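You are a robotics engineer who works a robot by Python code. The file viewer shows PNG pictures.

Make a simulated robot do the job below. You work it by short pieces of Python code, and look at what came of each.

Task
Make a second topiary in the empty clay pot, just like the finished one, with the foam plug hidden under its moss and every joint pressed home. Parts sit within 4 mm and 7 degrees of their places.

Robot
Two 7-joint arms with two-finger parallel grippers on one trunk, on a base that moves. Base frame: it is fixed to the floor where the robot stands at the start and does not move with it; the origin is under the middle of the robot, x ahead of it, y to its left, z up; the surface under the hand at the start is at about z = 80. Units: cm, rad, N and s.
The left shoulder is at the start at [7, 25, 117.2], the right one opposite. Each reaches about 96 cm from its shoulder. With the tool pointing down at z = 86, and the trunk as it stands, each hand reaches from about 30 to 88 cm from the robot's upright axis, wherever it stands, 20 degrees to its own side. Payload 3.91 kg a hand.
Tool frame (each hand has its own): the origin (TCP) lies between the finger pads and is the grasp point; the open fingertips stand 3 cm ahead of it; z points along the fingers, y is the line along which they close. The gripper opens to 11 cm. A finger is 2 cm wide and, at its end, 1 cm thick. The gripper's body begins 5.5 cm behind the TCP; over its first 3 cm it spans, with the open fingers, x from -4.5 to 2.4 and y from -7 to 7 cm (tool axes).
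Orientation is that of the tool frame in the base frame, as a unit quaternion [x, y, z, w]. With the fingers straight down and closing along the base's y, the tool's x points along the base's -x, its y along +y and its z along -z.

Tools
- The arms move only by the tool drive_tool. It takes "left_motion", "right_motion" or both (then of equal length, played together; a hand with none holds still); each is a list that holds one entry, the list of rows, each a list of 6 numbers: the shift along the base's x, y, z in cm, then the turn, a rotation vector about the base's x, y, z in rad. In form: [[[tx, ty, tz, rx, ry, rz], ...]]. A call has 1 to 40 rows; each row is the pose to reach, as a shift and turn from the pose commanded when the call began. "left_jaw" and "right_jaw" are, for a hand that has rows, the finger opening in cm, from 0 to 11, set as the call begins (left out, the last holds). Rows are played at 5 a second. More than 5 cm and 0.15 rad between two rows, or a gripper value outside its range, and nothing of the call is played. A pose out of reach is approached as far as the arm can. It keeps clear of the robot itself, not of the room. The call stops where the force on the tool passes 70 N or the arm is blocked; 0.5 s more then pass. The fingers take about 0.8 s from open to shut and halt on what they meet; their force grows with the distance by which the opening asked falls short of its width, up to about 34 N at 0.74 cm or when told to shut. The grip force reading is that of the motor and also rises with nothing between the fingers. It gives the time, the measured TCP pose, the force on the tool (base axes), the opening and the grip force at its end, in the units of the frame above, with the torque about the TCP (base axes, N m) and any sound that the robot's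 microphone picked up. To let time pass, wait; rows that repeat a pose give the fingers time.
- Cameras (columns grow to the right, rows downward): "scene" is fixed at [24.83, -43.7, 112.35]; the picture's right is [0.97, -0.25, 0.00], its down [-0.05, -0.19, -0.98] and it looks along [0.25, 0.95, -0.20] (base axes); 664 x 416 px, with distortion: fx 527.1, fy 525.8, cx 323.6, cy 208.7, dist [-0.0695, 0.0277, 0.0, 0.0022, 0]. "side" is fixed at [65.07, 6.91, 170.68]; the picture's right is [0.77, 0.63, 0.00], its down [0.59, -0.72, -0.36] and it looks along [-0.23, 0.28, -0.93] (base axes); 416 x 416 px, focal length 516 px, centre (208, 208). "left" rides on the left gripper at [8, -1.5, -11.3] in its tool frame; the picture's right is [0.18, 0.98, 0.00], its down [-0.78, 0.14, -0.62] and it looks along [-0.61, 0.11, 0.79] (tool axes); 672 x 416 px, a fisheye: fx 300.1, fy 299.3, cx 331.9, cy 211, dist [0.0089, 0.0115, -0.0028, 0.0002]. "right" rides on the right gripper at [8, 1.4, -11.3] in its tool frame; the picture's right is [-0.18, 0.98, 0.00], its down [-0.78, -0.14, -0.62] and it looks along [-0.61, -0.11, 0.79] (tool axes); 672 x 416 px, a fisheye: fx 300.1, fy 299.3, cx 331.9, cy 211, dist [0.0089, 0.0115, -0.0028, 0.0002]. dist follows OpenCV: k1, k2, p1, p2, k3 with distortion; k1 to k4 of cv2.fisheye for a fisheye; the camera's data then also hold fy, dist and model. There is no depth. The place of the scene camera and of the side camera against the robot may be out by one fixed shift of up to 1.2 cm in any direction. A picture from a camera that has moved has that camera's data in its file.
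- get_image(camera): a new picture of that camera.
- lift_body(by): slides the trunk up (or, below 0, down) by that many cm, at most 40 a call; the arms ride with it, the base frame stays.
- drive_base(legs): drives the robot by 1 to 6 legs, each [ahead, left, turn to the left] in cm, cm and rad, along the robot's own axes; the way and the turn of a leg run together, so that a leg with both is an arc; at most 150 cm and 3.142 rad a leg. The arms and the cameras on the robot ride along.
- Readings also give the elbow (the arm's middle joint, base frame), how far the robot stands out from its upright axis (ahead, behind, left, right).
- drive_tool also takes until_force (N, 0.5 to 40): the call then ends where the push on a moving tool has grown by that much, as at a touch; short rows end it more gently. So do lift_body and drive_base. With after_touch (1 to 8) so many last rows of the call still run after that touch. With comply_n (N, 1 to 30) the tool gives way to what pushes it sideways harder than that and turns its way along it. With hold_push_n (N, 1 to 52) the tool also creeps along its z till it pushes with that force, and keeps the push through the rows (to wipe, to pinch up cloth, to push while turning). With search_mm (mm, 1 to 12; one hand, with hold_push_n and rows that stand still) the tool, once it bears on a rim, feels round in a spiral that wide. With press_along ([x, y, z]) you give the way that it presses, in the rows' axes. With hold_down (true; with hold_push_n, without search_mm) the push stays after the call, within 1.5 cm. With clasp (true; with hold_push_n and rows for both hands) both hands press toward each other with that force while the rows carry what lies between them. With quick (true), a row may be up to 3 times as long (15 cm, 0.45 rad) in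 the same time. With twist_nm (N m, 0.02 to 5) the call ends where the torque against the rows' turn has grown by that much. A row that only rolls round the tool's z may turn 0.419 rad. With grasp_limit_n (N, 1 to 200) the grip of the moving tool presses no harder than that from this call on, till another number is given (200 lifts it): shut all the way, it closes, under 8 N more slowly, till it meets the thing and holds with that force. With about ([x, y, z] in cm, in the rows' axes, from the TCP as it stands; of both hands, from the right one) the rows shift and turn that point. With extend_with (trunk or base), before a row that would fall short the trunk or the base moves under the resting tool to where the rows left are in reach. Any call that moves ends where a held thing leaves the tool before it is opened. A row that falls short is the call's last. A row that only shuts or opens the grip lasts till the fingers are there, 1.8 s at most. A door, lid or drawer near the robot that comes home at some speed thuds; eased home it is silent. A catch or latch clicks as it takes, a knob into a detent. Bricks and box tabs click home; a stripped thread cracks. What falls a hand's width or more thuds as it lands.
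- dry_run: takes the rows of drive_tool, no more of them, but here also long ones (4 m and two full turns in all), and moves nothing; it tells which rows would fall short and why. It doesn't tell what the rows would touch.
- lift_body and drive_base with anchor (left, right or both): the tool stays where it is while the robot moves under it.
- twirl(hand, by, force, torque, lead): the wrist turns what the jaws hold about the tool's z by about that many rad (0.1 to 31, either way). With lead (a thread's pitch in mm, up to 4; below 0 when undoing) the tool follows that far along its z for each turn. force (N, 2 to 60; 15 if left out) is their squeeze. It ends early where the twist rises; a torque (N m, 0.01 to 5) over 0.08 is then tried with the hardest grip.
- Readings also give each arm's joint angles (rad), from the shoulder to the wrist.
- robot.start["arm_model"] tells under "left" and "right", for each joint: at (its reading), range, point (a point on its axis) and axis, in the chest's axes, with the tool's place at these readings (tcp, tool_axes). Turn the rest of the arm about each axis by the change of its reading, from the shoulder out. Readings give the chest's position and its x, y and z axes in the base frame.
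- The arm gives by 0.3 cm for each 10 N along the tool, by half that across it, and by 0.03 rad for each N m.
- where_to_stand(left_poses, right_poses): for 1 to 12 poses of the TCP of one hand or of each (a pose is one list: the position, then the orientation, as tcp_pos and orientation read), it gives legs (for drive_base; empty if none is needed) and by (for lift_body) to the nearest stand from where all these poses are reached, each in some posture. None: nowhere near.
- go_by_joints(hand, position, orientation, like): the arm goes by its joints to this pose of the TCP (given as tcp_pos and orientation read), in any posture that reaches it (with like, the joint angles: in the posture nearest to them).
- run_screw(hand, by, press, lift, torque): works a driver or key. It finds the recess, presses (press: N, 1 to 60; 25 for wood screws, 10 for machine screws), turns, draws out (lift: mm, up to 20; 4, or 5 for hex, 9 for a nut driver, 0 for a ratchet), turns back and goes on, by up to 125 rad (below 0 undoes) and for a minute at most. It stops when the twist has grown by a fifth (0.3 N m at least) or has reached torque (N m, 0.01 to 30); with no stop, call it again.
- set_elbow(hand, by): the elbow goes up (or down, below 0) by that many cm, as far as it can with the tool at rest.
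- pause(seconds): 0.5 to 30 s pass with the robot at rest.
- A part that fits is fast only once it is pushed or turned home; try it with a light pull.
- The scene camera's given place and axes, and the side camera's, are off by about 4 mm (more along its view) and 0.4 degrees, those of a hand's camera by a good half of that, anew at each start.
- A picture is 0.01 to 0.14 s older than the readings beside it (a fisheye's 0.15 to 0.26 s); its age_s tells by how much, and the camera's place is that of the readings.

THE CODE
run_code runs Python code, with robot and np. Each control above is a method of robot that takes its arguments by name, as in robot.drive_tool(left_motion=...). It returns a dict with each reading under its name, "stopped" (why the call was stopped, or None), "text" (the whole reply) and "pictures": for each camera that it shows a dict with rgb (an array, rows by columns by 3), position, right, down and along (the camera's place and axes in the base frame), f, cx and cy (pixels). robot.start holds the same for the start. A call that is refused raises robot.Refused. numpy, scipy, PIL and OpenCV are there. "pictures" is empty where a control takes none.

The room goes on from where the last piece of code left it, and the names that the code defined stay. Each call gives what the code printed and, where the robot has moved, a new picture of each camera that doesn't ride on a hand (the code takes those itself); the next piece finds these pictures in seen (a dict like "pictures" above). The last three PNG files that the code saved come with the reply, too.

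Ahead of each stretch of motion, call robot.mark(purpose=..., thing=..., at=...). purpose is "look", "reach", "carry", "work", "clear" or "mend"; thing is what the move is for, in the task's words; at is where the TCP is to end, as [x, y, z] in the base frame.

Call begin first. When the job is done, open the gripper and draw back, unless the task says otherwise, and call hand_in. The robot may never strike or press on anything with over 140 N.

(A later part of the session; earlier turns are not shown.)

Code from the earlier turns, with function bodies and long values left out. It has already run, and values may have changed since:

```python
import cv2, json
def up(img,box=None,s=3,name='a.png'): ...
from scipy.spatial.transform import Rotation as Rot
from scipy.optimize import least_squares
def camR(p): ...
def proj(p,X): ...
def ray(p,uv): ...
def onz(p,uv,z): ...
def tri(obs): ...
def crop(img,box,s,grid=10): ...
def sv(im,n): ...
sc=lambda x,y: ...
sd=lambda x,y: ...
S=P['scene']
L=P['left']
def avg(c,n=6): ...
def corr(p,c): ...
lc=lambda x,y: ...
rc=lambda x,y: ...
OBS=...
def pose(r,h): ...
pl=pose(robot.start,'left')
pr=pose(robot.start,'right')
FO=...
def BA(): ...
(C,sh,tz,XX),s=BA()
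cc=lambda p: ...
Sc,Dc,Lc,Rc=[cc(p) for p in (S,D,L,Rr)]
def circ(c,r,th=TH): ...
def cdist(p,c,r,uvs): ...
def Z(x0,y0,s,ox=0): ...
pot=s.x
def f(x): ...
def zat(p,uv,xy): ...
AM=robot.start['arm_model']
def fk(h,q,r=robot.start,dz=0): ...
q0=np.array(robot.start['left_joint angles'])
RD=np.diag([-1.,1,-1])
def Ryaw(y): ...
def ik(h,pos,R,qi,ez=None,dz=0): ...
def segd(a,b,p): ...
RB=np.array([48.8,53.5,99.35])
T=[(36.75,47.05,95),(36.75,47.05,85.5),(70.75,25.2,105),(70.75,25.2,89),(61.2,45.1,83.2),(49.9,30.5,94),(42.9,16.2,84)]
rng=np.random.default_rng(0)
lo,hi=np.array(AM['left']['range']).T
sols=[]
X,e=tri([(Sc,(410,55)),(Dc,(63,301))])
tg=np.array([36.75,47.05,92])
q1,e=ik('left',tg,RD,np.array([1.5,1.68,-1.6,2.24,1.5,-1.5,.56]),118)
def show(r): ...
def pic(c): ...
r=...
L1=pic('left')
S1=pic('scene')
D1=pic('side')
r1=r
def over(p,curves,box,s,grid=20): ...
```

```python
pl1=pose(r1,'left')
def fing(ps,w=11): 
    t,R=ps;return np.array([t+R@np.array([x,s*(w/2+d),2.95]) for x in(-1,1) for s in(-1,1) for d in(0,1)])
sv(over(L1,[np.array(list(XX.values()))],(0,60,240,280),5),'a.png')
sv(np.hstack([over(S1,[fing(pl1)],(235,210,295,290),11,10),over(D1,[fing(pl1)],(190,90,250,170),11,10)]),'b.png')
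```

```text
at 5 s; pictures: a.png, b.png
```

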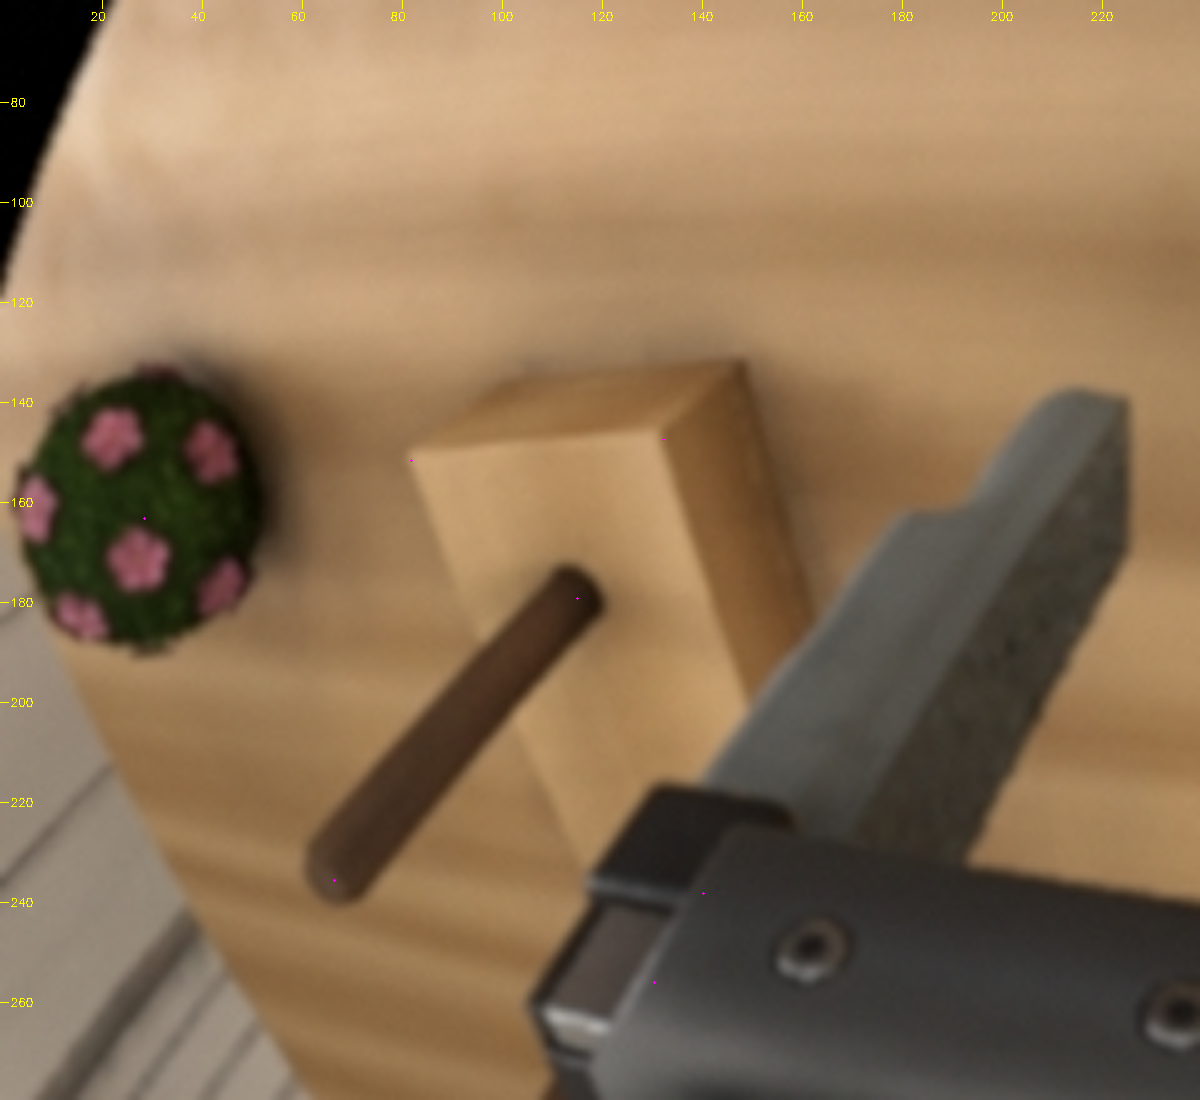

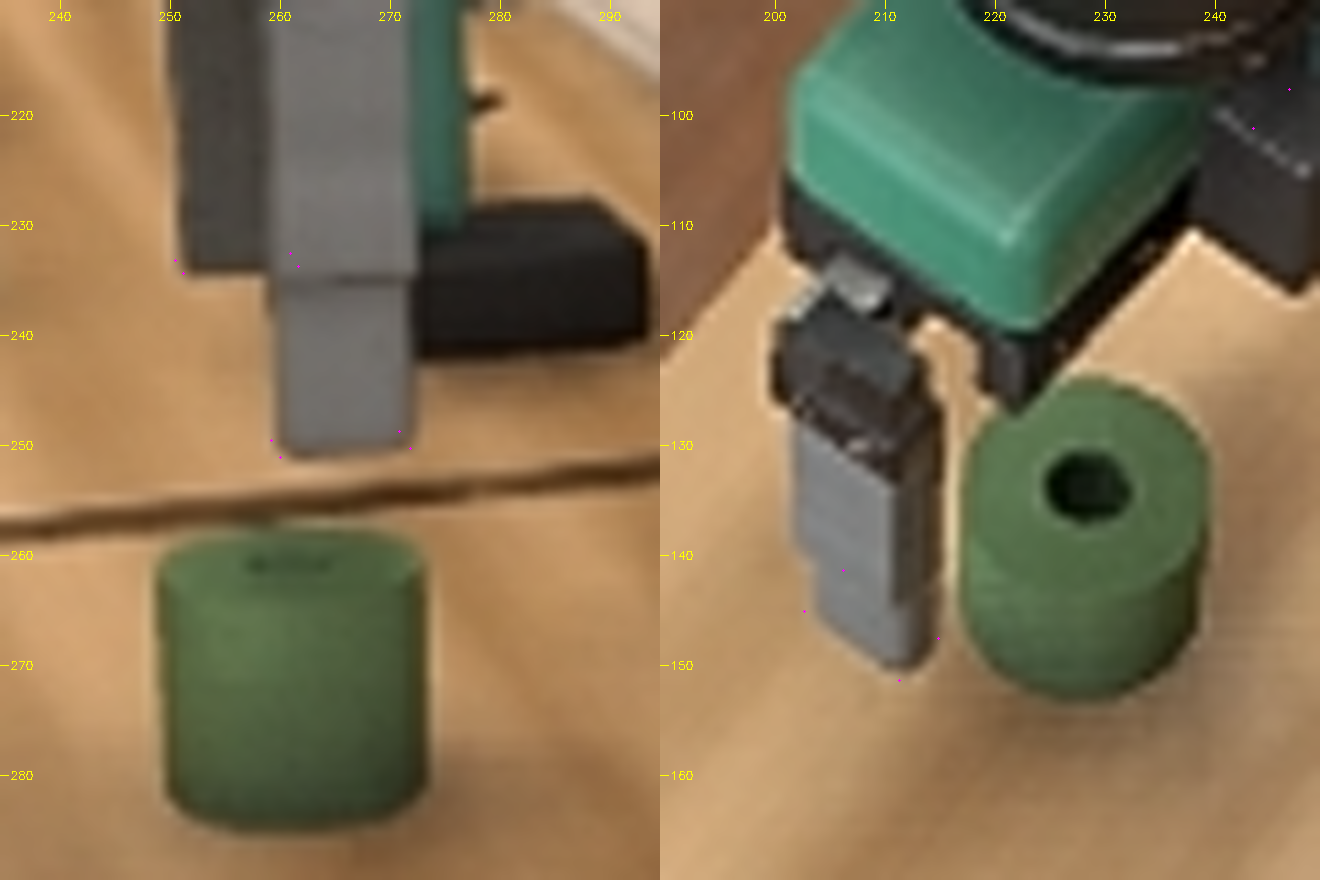

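```python
z1=Z(0,60,5)
for k,uv in zip(['blk2','blk1','short','shortb','pink'],z1([(408,453),(660,428),(337,876),(573,594),(141,513)])): OBS.append((L1,k,uv,.7))
OBS.append((L1,'plugtop',Z(190,60,5)([(674,401)])[0],.4))
FO+=[(S1,pl1,(1,5.5),(251.2,234.6),.5),(S1,pl1,(1,-6.5),(260,251.2),.5),(S1,pl1,(-1,-6.5),(272.2,250.5),.5),(D1,pl1,(-1,-6.5),(211.5,151.5),.8),(D1,pl1,(1,-6.5),(203.2,145.3),.8)]
(C,sh,tz,XX),s=BA()
for c in C: print(c,C[c][:3],np.degrees(C[c][3:]))
print(tz,s.cost)
for n in XX: print(n,XX[n])
last=r1
def do(**k):
    global last
    last=robot.drive_tool(**k);show(last);return last
def path(wps,v=16,yaw=0.,start=None,rot=True,blend=4.,nmin=2):
    t0,R0=pose(last,'left')
    if start is not None: t0=np.array(start,float)
    W=[t0]+[np.array(w,float) for w in wps];pts_=[W[0]]
    for i in range(1,len(W)-1):
        a,b,c=W[i-1],W[i],W[i+1]
        d1=min(blend,np.linalg.norm(b-a)*(.5 if i>1 else .7));d2=min(blend,np.linalg.norm(c-b)*(.5 if i<len(W)-2 else .7))
        p=b+(a-b)/np.linalg.norm(a-b)*d1;q=b+(c-b)/np.linalg.norm(c-b)*d2
        pts_+=[(1-u)**2*p+2*u*(1-u)*b+u*u*q for u in np.linspace(0,1,12)]
    pts_=np.array(pts_+[W[-1]]);sl=np.r_[0,np.cumsum(np.linalg.norm(np.diff(pts_,axis=0),axis=1))]
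    rv=Rot.from_matrix(Ryaw(yaw)@R0.T).as_rotvec() if rot else np.zeros(3)
    n=int(min(40,max(nmin,np.ceil(sl[-1]*1.35/(v*.2)),np.ceil(np.linalg.norm(rv)*1.35/.13))))
    u=np.linspace(0,1,401);vel=np.clip(np.minimum(u,1-u)/.25,0,1);S_=np.cumsum(vel);S_/=S_[-1]
    ss=np.interp(np.arange(1,n+1)/n,u,S_)
    return [[[float(np.interp(a*sl[-1],sl,pts_[:,j])-t0[j]) for j in range(3)]+[float(x) for x in rv*a] for a in ss]]
g=XX['plugtop']
do(left_motion=path([(g[0],g[1],g[2]-1.2+3)],v=7),left_jaw=6.0)
L2=pic('left');S2=pic('scene')
sv(over(L2,[circ(g,2.2),circ(g,.75),circ(g-[0,0,4],2.2),fing(pose(last,'left'),last['left_grip_width'])],(190,60,470,240),5),'a.png')
sv(over(S2,[fing(pose(last,'left'),6)],(235,230,295,290),11,10),'b.png')
```

```text
scene [-0.004  0.733 -0.758] [-0.045  0.048 -0.605]
side [-0.213  0.587  0.531] [-0.321  0.137 -0.046]
left [ 0.511 -0.056  0.179] [-0.097 -0.169  0.   ]
right [0.187 0.371 0.267] [ 0.051 -0.551  0.138]
2.96150361512651 34.962497994610146
blk1 [39.591 31.98  82.719]
blk2 [40.463 26.074 82.797]
blk3 [53.311 28.091 82.613]
long [49.894 30.469 95.352]
longb [49.865 30.494 82.788]
moss [61.129 45.097 81.546]
pink [42.809 16.227 82.364]
plugtop [36.665 47.095 83.847]
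refball [48.788 53.576 99.345]
refstemb [48.774 53.425 88.17 ]
short [42.996 29.505 90.219]
shortb [42.92  29.439 82.861]
yellow [60.465 59.176 82.322]
{'stopped': None, 'time_s': 6.0, 'left_tcp_pos': [36.59, 47.12, 85.66], 'left_orientation': [-0.001, 1.0, 0.0, 0.0], 'left_wrist_force': [0.2, 1.1, -0.4], 'left_torque': [0.01, -0.01, 0.0], 'left_grip_width': 5.95, 'left_finger_force': 0.0, 'left_joint angles': [1.26, 1.635, -1.649, 2.203, 1.344, -1.246, 0.606], 'left_elbow': [6.76, 65.1, 116.95], 'robot x, y, heading': [-0.09, 0.53, 0.001], 'chest position': [0.34, 0.22, 117.06]}
["left joints allow a turn about the tool's z of: [3.491, -2.269]"]
at 6 s; pictures: scene, side, a.png, b.png
```

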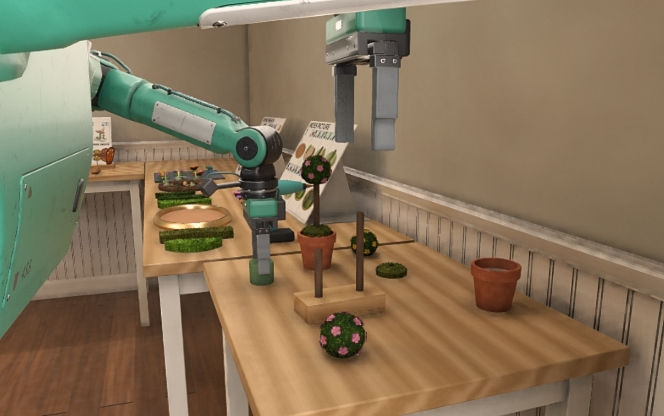

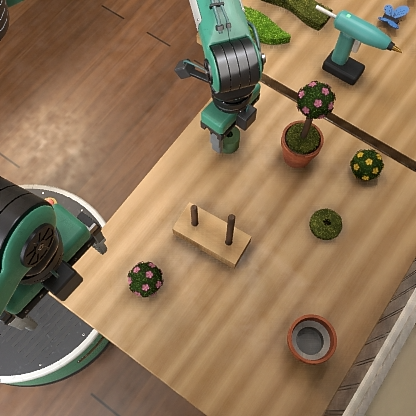

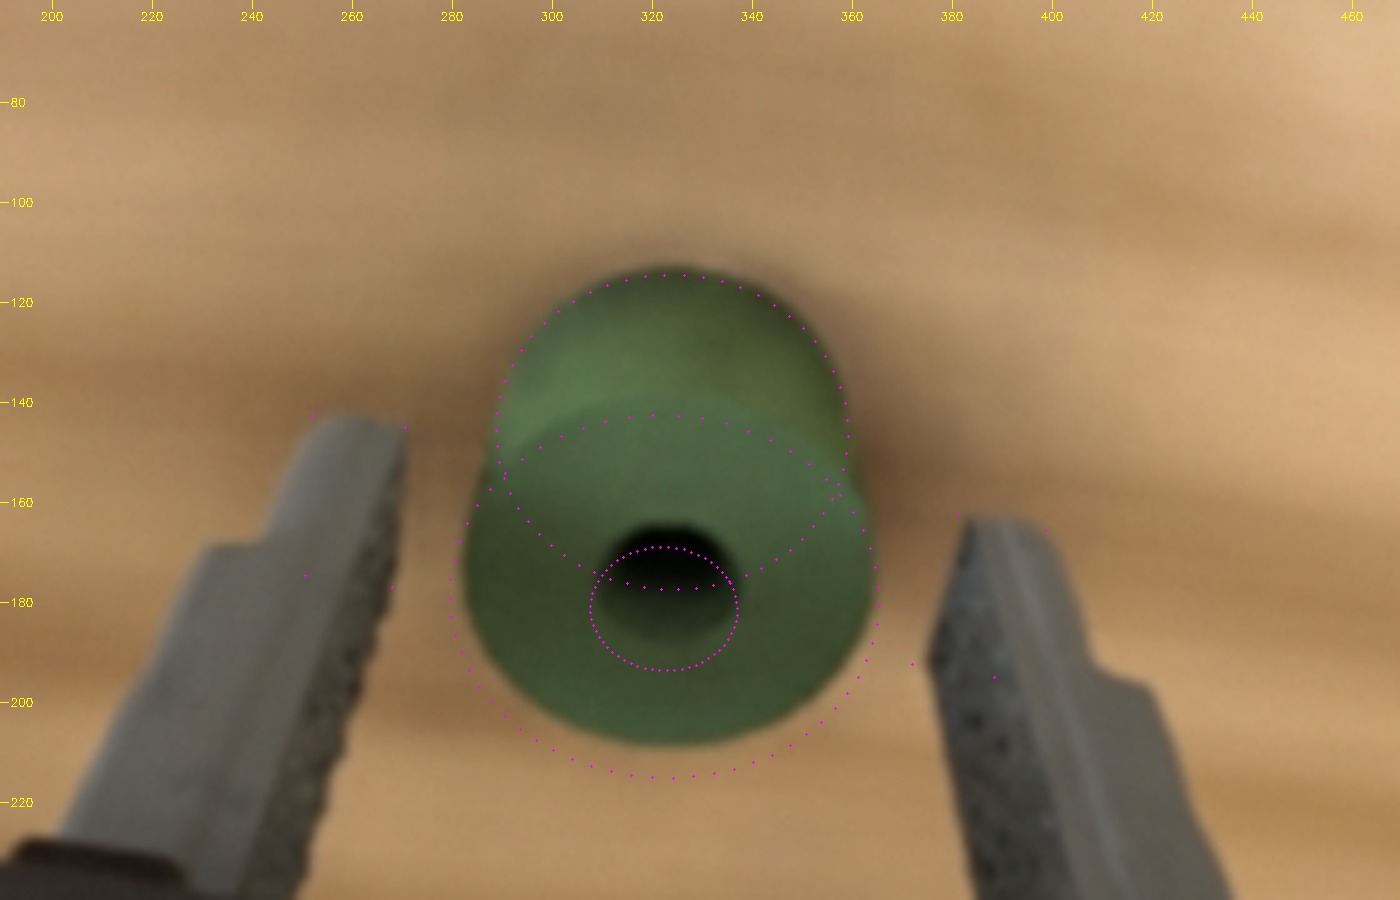

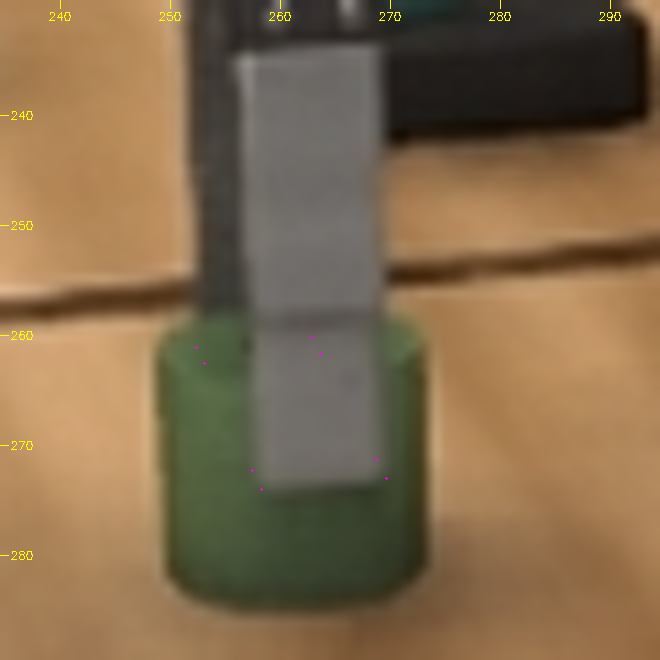

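```python
r=robot.get_image(camera='left');print({k:v for k,v in r.items() if k!='pictures'})
L2b=pic('left');print(L2['position'],L2['age_s'],L2b['position'],L2b['age_s'],L2['along'],L2b['along'])
sv(over(L2b,[circ(g,2.2),circ(g,.75),circ(g-[0,0,4],2.2),fing(pose(last,'left'),last['left_grip_width'])],(190,60,470,240),5),'a.png')
```

```text
{'stopped': None, 'text': 'taken', 'taken': ''}
[28.53 45.54 96.99] 0.215 [28.53 45.54 96.99] 0.215 [ 0.607  0.111 -0.787] [ 0.607  0.111 -0.787]
at 6 s; pictures: a.png
```

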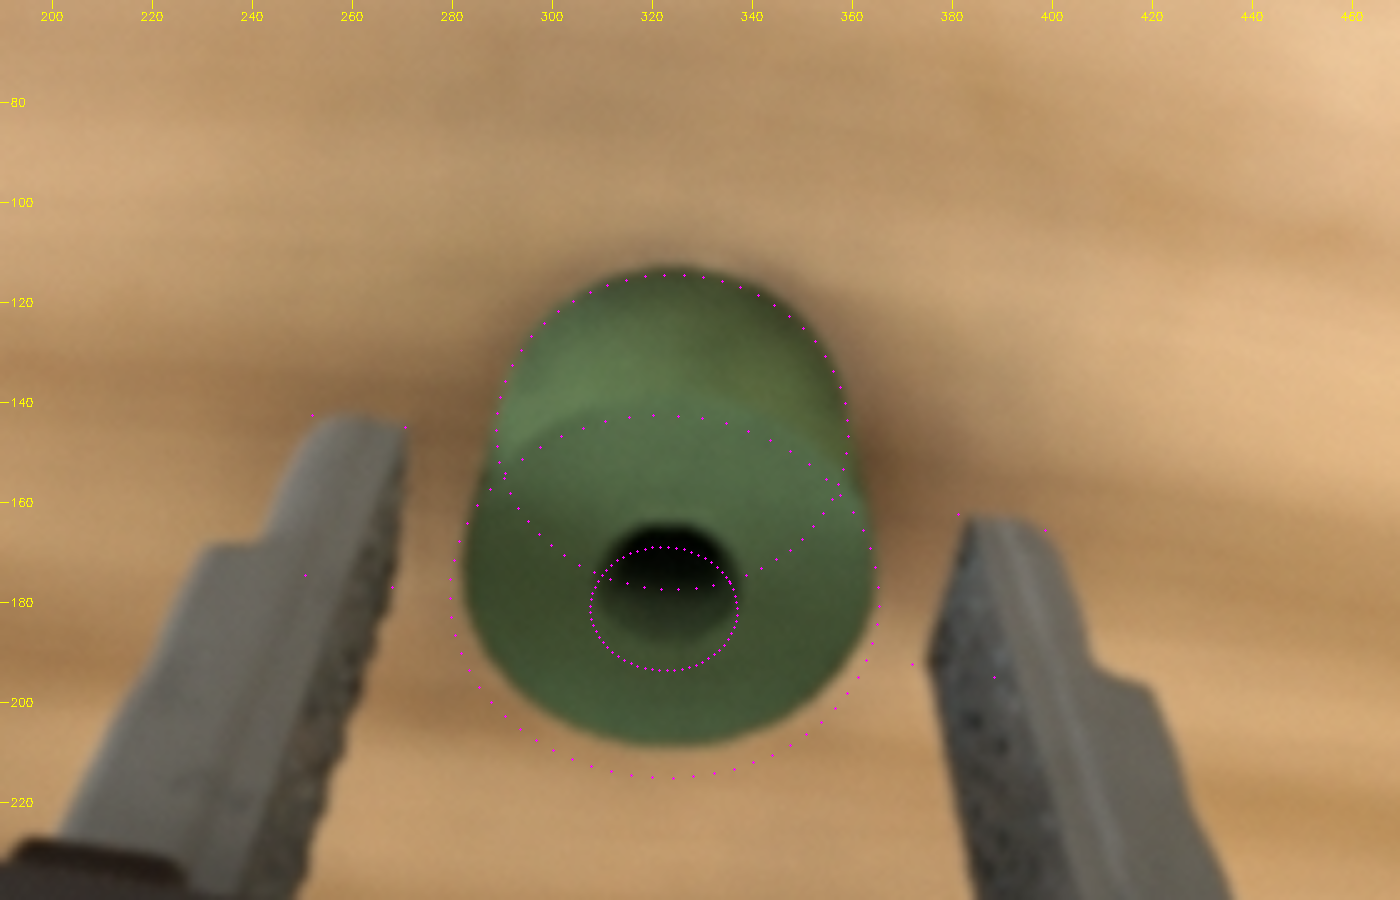

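```python
do(left_motion=[[[0,0,0,0,0,0]]],left_jaw=0,grasp_limit_n=15)
L2=pic('left');S2=pic('scene');r2=last
sv(over(L2,[circ(g,2.2),circ(g,.75),circ(g-[0,0,4],2.2),fing(pose(last,'left'),last['left_grip_width'])],(190,60,470,240),5),'a.png')
```

```text
{'stopped': None, 'time_s': 7.7, 'left_tcp_pos': [36.57, 47.09, 85.7], 'left_orientation': [0.0, 1.0, -0.003, 0.002], 'left_wrist_force': [0.1, 0.2, 0.5], 'left_mean force': [0.11, 0.16, 0.16], 'left_torque': [0.01, 0.01, -0.01], 'left_grip_width': 4.31, 'left_finger_force': 13.0, 'left_joint angles': [1.258, 1.639, -1.649, 2.204, 1.347, -1.237, 0.602], 'left_elbow': [6.3, 64.87, 117.04], 'robot x, y, heading': [-0.09, 0.53, 0.001], 'chest position': [0.33, 0.21, 117.06]}
["left joints allow a turn about the tool's z of: [3.491, -2.269]"]
at 8 s; pictures: scene, side, a.png
```

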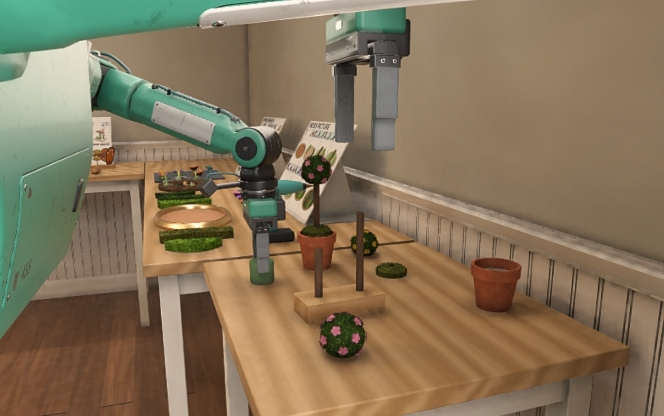

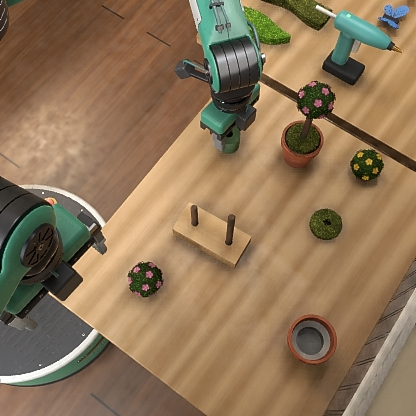

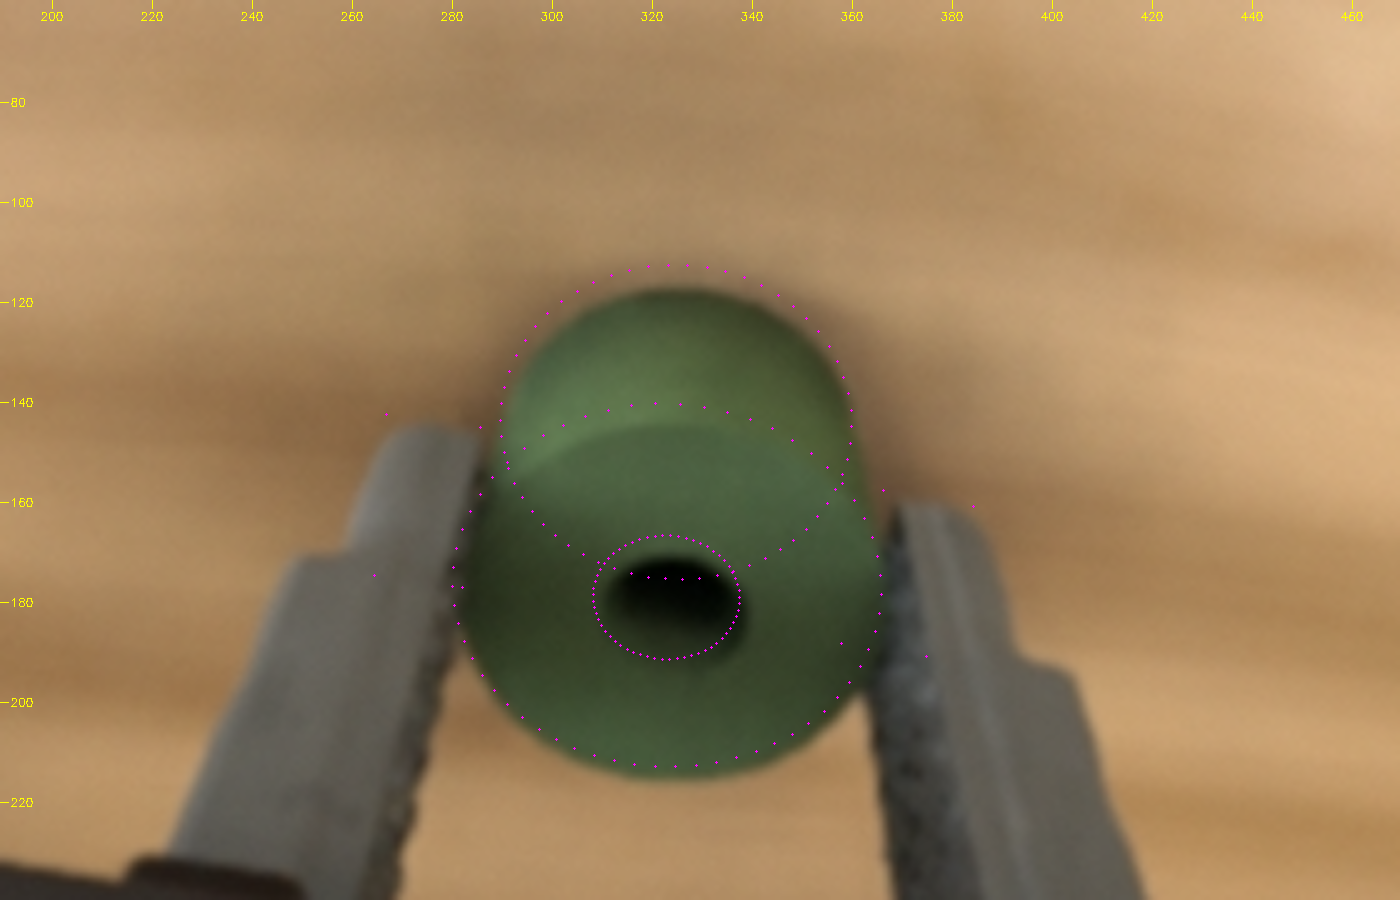

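```python
def totool(p,ps):
    t,R=ps;q=dict(p);q['position']=R.T@(p['position']-t)
    for k in('right','down','along'): q[k]=R.T@p[k]
    return q
def toworld(p,ps):
    t,R=ps;q=dict(p);q['position']=R@p['position']+t
    for k in('right','down','along'): q[k]=R@p[k]
    return q
for p,r in((L,robot.start),(L1,r1),(L2,r2)):
    q=totool(p,pose(r,'left'));print(q['position'],q['right'],q['down'],q['along'])
NOM={k:v for k,v in L.items() if k!='rgb'}
qs=[totool(p,pose(r,'left')) for p,r in((L,robot.start),(L1,r1),(L2,r2))]
for k in('position','right','down','along'): NOM[k]=np.mean([q[k] for q in qs],0)
def picpose(p):
    R=camR(p).T@camR(NOM);return p['position']-R@NOM['position'],R
print(picpose(L2))
OBS=[o for o in OBS if o[0] is not L1]
FO=[o for o in FO if o[0] is not S1 and o[0] is not D1]
(C,sh,tz,XX),s=BA()
CT=totool(cc(L),pl)  # hand camera in the tool frame, matched to the fingertips
z2=Z(190,60,5)
print('fingers',proj(CT,[[1,-2.17,2.95],[1,2.17,2.95],[-1,2.17,2.95]]),z2([(483,434),(897,503)]))
top=z2([(675,783),(665,423),(455,600),(884,610),(520,727),(820,735)]);bot=z2([(680,287),(560,325),(800,335)])
s=least_squares(lambda x:np.r_[cdist(CT,(x[0],x[1],1.8),x[2],top),cdist(CT,(x[0],x[1],5.8),x[2],bot)],[0,0,2.2]);print(s.x,s.fun)
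print(robot.dry_run(left_motion=[[[0,0,12,0,0,0],[34.1,-21.9,12,0,0,0],[34.1,-21.9,3,0,0,0]]])['text'])
print(robot.dry_run(left_motion=[[[0,0,0,0,0,0],[34.1,-21.9,0,0,0,0],[34.1,-21.9,-9,0,0,0]]])['text'])
for dz in (0,12):
  for ez in (114,118,122):
    qi=np.array([1.5,1.0,-1.7,1.5,1.5,-1.2,.5])
    for t in [(61.2,45.1,83.2),(70.75,25.2,89),(42.9,16.2,84)]:
        q,e=ik('left',np.array(t),RD,qi,ez+dz*.6,dz=dz);ps=fk('left',q,dz=dz)[2]
        print(dz,t,q,round(e,2),ps[3],round(segd(ps[4],ps[5],RB),1))
```

```text
[  8.03   -1.606 -11.344] [0.179 0.984 0.001] [-0.774  0.142 -0.617] [-0.607  0.11   0.787]
[  8.036  -1.5   -11.408] [0.18  0.984 0.002] [-0.777  0.143 -0.613] [-0.603  0.109  0.79 ]
[  7.965  -1.538 -11.373] [ 0.177  0.984 -0.001] [-0.775  0.139 -0.617] [-0.607  0.11   0.787]
(array([36.634, 47.11 , 85.713]), array([[-1.   ,  0.001,  0.005],
       [ 0.001,  1.   , -0.004],
       [-0.005, -0.004, -1.   ]]))
fingers [[286.583 146.473]
 [367.695 159.391]
 [359.144 189.731]] [(286.2, 146.4), (369.0, 160.2)]
[-0.209  0.011  2.187] [-0.182  0.877  0.533  0.401 -0.505  0.244 -0.679 -0.288 -0.795]
every row is in reach
every row is in reach
0 (61.2, 45.1, 83.2) [ 1.445  1.036 -1.781  1.472  1.537 -1.248  0.448] 0.0 [ 28.731  58.478 113.999] 7.7
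0 (70.75, 25.2, 89) [ 1.483  0.605 -1.668  1.264  1.546 -1.409  0.665] 0.0 [ 40.791  46.153 114.001] 18.3
0 (42.9, 16.2, 84) [ 1.488  0.756 -1.907  2.167  1.291 -1.284  1.462] 0.0 [ 37.142  51.115 113.996] 19.1
0 (61.2, 45.1, 83.2) [ 1.649  0.995 -2.09   1.472  1.666 -1.125  0.444] 0.0 [ 30.132  57.665 117.989] 9.2
0 (70.75, 25.2, 89) [ 1.613  0.581 -1.901  1.264  1.701 -1.29   0.659] 0.0 [ 41.366  45.431 117.994] 20.8
0 (42.9, 16.2, 84) [ 1.627  0.71  -2.071  2.167  1.335 -1.166  1.495] 0.0 [ 38.388  49.786 117.992] 21.1
0 (61.2, 45.1, 83.2) [ 1.818  0.919 -2.375  1.472  1.816 -0.994  0.418] 0.0 [ 31.841  56.018 121.98 ] 10.8
0 (70.75, 25.2, 89) [ 1.738  0.53  -2.136  1.264  1.874 -1.167  0.63 ] 0.0 [ 41.944  43.832 121.985] 23.9
0 (42.9, 16.2, 84) [ 1.755  0.645 -2.224  2.167  1.378 -1.042  1.525] 0.0 [ 39.483  47.836 121.989] 23.6
12 (61.2, 45.1, 83.2) [ 1.275  0.924 -1.844  1.294  1.528 -1.034  0.407] 0.0 [ 31.259  55.825 121.198] 10.4
12 (70.75, 25.2, 89) [ 1.356  0.532 -1.776  1.126  1.534 -1.208  0.62 ] 0.0 [ 41.459  43.65  121.199] 23.0
12 (42.9, 16.2, 84) [ 1.354  0.66  -2.079  1.989  1.107 -1.081  1.493] 0.0 [ 38.595  48.195 121.191] 23.0
12 (61.2, 45.1, 83.2) [ 1.465  0.869 -2.177  1.294  1.709 -0.893  0.399] 0.0 [ 33.718  54.528 125.184] 11.8
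12 (70.75, 25.2, 89) [ 1.485  0.492 -2.041  1.126  1.733 -1.079  0.611] 0.0 [ 42.785  42.378 125.189] 26.0
12 (42.9, 16.2, 84) [ 1.491  0.584 -2.258  1.989  1.152 -0.95   1.566] 0.0 [ 40.914  45.814 125.185] 25.6
12 (61.2, 45.1, 83.2) [ 1.625  0.762 -2.508  1.294  1.955 -0.734  0.34 ] 0.0 [ 36.699  51.81  129.165] 13.2
12 (70.75, 25.2, 89) [ 1.607  0.415 -2.319  1.125  1.976 -0.94   0.563] 0.0 [ 44.113  39.852 129.174] 29.5
12 (42.9, 16.2, 84) [ 1.613  0.482 -2.427  1.989  1.191 -0.805  1.645] 0.0 [ 42.984  42.425 129.179] 28.9
at 8 s; pictures: scene, side
```

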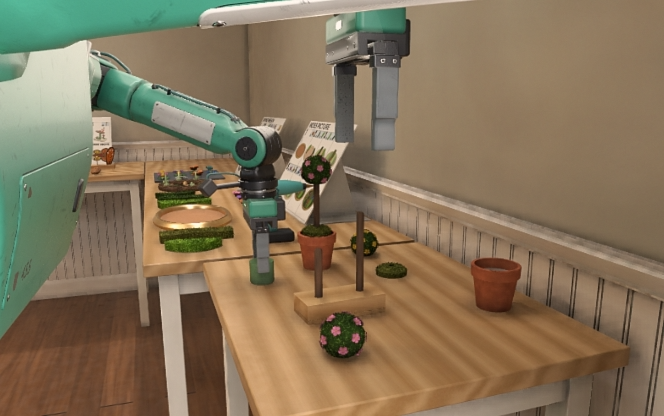

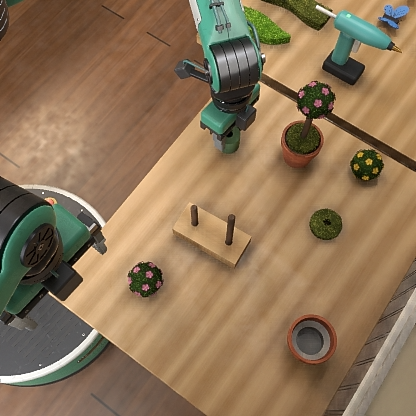

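```python
robot.mark(purpose='carry',thing='foam plug',at=[70.6,25.2,90.1])
last=robot.lift_body(by=15);show(last)
rows=path([(60,33.5,100.3),(70.57,25.22,94.0)],v=16,blend=9)
rows[0].append(rows[0][-1])
do(left_motion=rows)
def snap():
    return pic('left'),pic('scene'),pic('side')
def Lw(p,r,cmdR=None):
    # hand camera in the base frame, from the mean of the two pose readings
    t1,R1=pose(r,'left');t2,R2=picpose(p)
    Rs=[R1,R2]+([cmdR] if cmdR is not None else [])
    ps=((t1+t2)/2,Rot.from_matrix(Rs).mean().as_matrix())
    q=toworld(CT,ps);q['rgb']=p['rgb'];q['name']='id';q['ps']=ps;return q
C['id']=np.zeros(6)
L3,S3,D3=snap();r3=last
W3=Lw(L3,r3,RD);print(W3['ps'])
def potc(c): return [circ((c[0],c[1],86.75),3.875),circ((c[0],c[1],86.85),3.35),circ((c[0],c[1],85.3),2.25)]
def held(ps,c,r): return circ(c,r)@ps[1].T+ps[0]
sv(over(W3,potc(pot)+[held(W3['ps'],(-.2,0,1.8),2.2),held(W3['ps'],(-.2,0,5.8),2.2)],(220,50,430,230),6),'a.png')
sv(over(S3,potc(pot)+[held(W3['ps'],(-.2,0,5.8),2.2),fing(W3['ps'],4.35)],(450,195,540,315),9,10),'b.png')
```

```text
{'stopped': None, 'time_s': 10.3, 'left_tcp_pos': [36.74, 47.05, 100.57], 'left_orientation': [-0.001, 1.0, 0.001, 0.003], 'left_wrist_force': [0.9, 0.0, -0.4], 'left_torque': [0.02, 0.01, 0.0], 'left_grip_width': 4.31, 'left_finger_force': 13.1, 'left_joint angles': [1.321, 1.635, -1.716, 2.204, 1.335, -1.243, 0.609], 'left_elbow': [6.09, 65.11, 132.05], 'robot x, y, heading': [-0.09, 0.53, 0.001], 'chest position': [0.32, 0.23, 132.08]}
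[]
{'stopped': None, 'time_s': 14.1, 'left_tcp_pos': [70.33, 25.18, 94.05], 'left_orientation': [-0.001, 1.0, 0.0, -0.001], 'left_wrist_force': [0.8, 1.1, -0.6], 'left_torque': [-0.02, 0.02, -0.03], 'left_grip_width': 4.18, 'left_finger_force': 13.5, 'left_joint angles': [1.335, 0.576, -1.672, 1.206, 1.459, -1.285, 0.66], 'left_elbow': [40.68, 45.04, 124.05], 'robot x, y, heading': [-0.09, 0.53, 0.001], 'chest position': [0.55, 0.1, 132.36]}
["left joints allow a turn about the tool's z of: [3.491, -2.269]"]
(array([70.317, 25.252, 94.053]), array([[-1.   , -0.001, -0.001],
       [-0.001,  1.   ,  0.001],
       [ 0.001,  0.001, -1.   ]]))
at 14 s; pictures: scene, side, a.png, b.png
```

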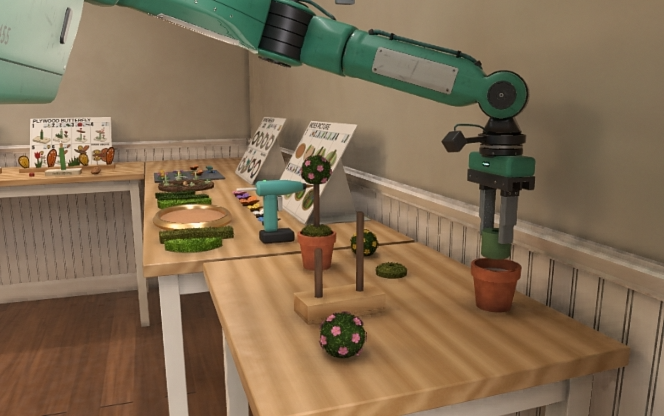

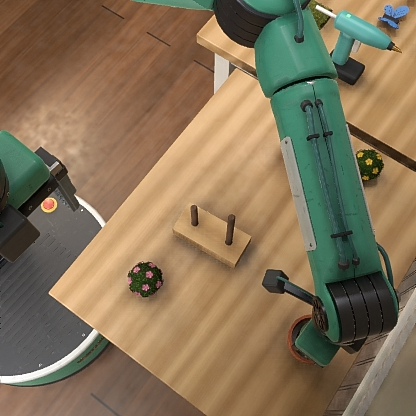

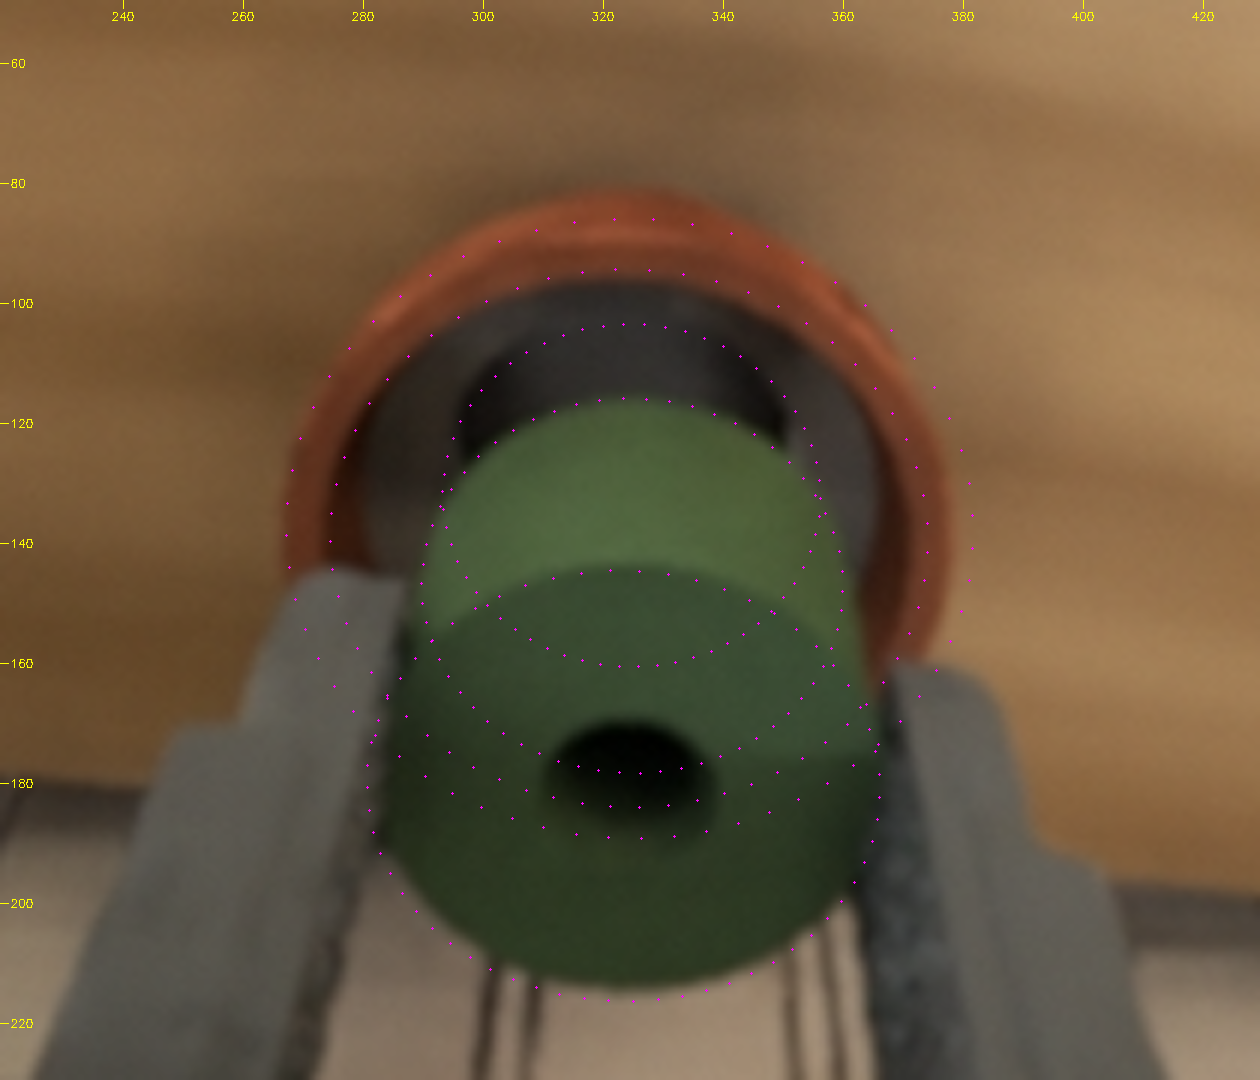

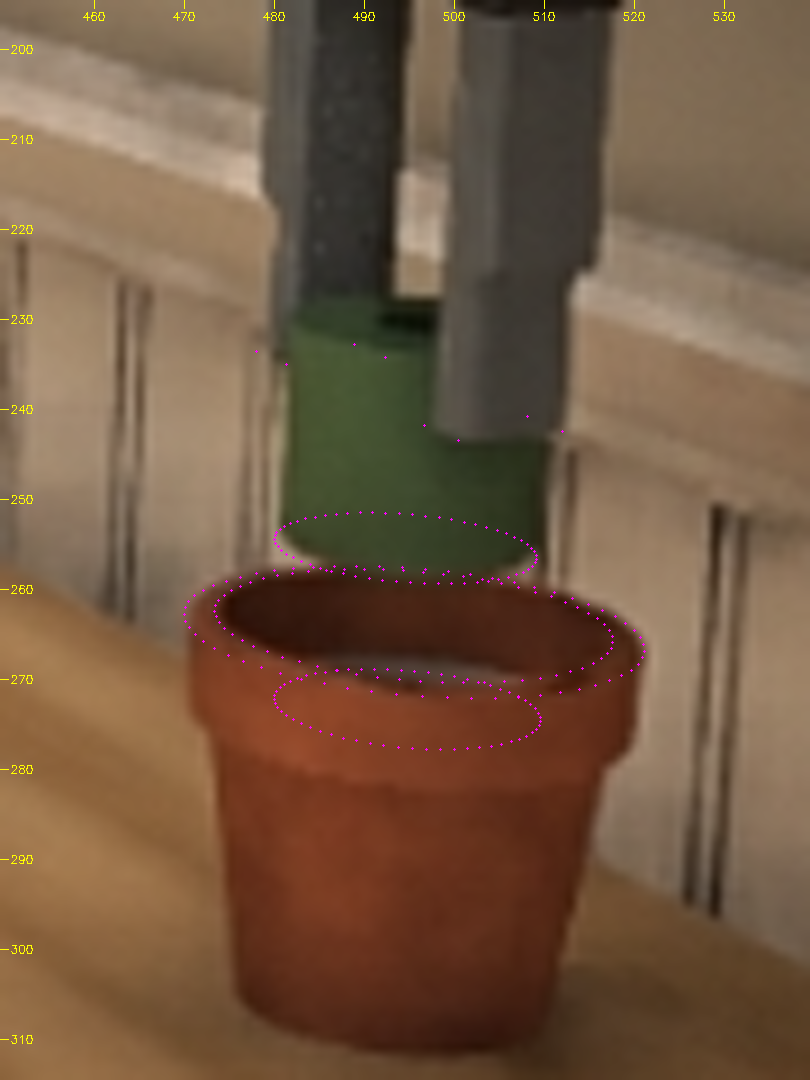

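```python
z3=Z(220,50,6)
ro=z3([(281,545),(954,530),(947,610),(290,470)]);ri=z3([(322,545),(912,530),(625,279),(500,299),(750,307),(400,368),(850,385),(900,620)]);pe=z3([(360,500),(880,490)]);so=z3([(462,395),(775,385),(490,360)])
def f(x):
    return np.r_[cdist(W3,(x[0],x[1],x[2]-.1),x[3],ro),cdist(W3,x[:3],x[4],ri),cdist(W3,(x[0],x[1],x[2]-1.55),x[5],pe),cdist(W3,(x[0],x[1],x[2]-1.55),x[6],so)*.3,(x[2]-86.85)/.15,(x[3]-3.875)/.08]
s=least_squares(f,[70.8,25.1,86.85,3.87,3.35,3.1,2.25]);print(s.x,s.fun);potW=s.x
t,R=W3['ps'];pb=t+R@[-.17,0,5.8];print('plug bottom',pb)
Sc=cc(S)
print(proj(Sc,pb),Z(450,195,9)([((280+548)/2,545)]),proj(Sc,potW[:3]),Z(450,195,9)([((187+646)/2,628)]))
```

```text
[70.843 25.114 86.812  3.824  3.318  3.12   2.386] [ 0.026  0.274 -0.11   0.348 -0.151 -0.051 -0.077 -0.214 -0.281  0.475  0.133  0.165 -0.142  0.139  0.175 -0.075 -0.101 -0.25  -0.64 ]
plug bottom [70.483 25.256 88.253]
[[494.316 255.348]] [(495.55555555555554, 255.11111111111111)] [[496.284 264.184]] [(495.8333333333333, 264.3333333333333)]
at 14 s; pictures: none, as the robot has not moved
```

```python
last=robot.pause(seconds=.5);show(last)
L4,S4,D4=snap();r4=last
W4=Lw(L4,r4,RD);print(W4['ps'],picpose(L4)[0])
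def shift(a,b,box):
    x0,y0,x1,y1=box
    A=cv2.cvtColor(a['rgb'],cv2.COLOR_RGB2GRAY).astype(np.float32);B=cv2.cvtColor(b['rgb'],cv2.COLOR_RGB2GRAY).astype(np.float32)
    w=np.array([[1,0,x0],[0,1,y0]],np.float32)
    c_,w=cv2.findTransformECC(A[y0:y1,x0:x1],B,w,cv2.MOTION_TRANSLATION,(3,100,1e-6),None,3);return w[:,2]-[x0,y0],c_
print(shift(L3,L4,(270,70,380,112)),shift(S3,S4,(475,200,520,250)))
sv(over(W4,potc(potW)+[held(W4['ps'],(-.2,0,1.8),2.2),held(W4['ps'],(-.2,0,5.8),2.2)],(220,50,430,230),6),'a.png')
sv(over(S4,potc(pot)+[held(W4['ps'],(-.2,0,5.8),2.2),fing(W4['ps'],4.35)],(450,195,540,315),9,10),'b.png')
```

```text
{'stopped': None, 'time_s': 14.6, 'left_tcp_pos': [70.32, 25.18, 94.05], 'left_orientation': [-0.001, 1.0, 0.0, -0.001], 'left_wrist_force': [-0.4, 0.9, 0.9], 'left_mean force': [0.0, 0.03, 0.01], 'left_torque': [-0.05, 0.0, 0.0], 'left_grip_width': 4.18, 'left_finger_force': 13.9, 'left_joint angles': [1.335, 0.576, -1.672, 1.208, 1.459, -1.285, 0.66], 'left_elbow': [40.68, 45.04, 124.05], 'robot x, y, heading': [-0.09, 0.53, 0.001], 'chest position': [0.55, 0.11, 132.36]}
[]
(array([70.304, 25.251, 94.059]), array([[-1.   , -0.001, -0.001],
       [-0.001,  1.   ,  0.001],
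       [ 0.001,  0.001, -1.   ]])) [70.289 25.321 94.069]
(array([ 2.919, -2.492]), 0.9922006883431012) (array([0.311, 0.158]), 0.9964371556335587)
at 15 s; pictures: scene, side, a.png, b.png
```

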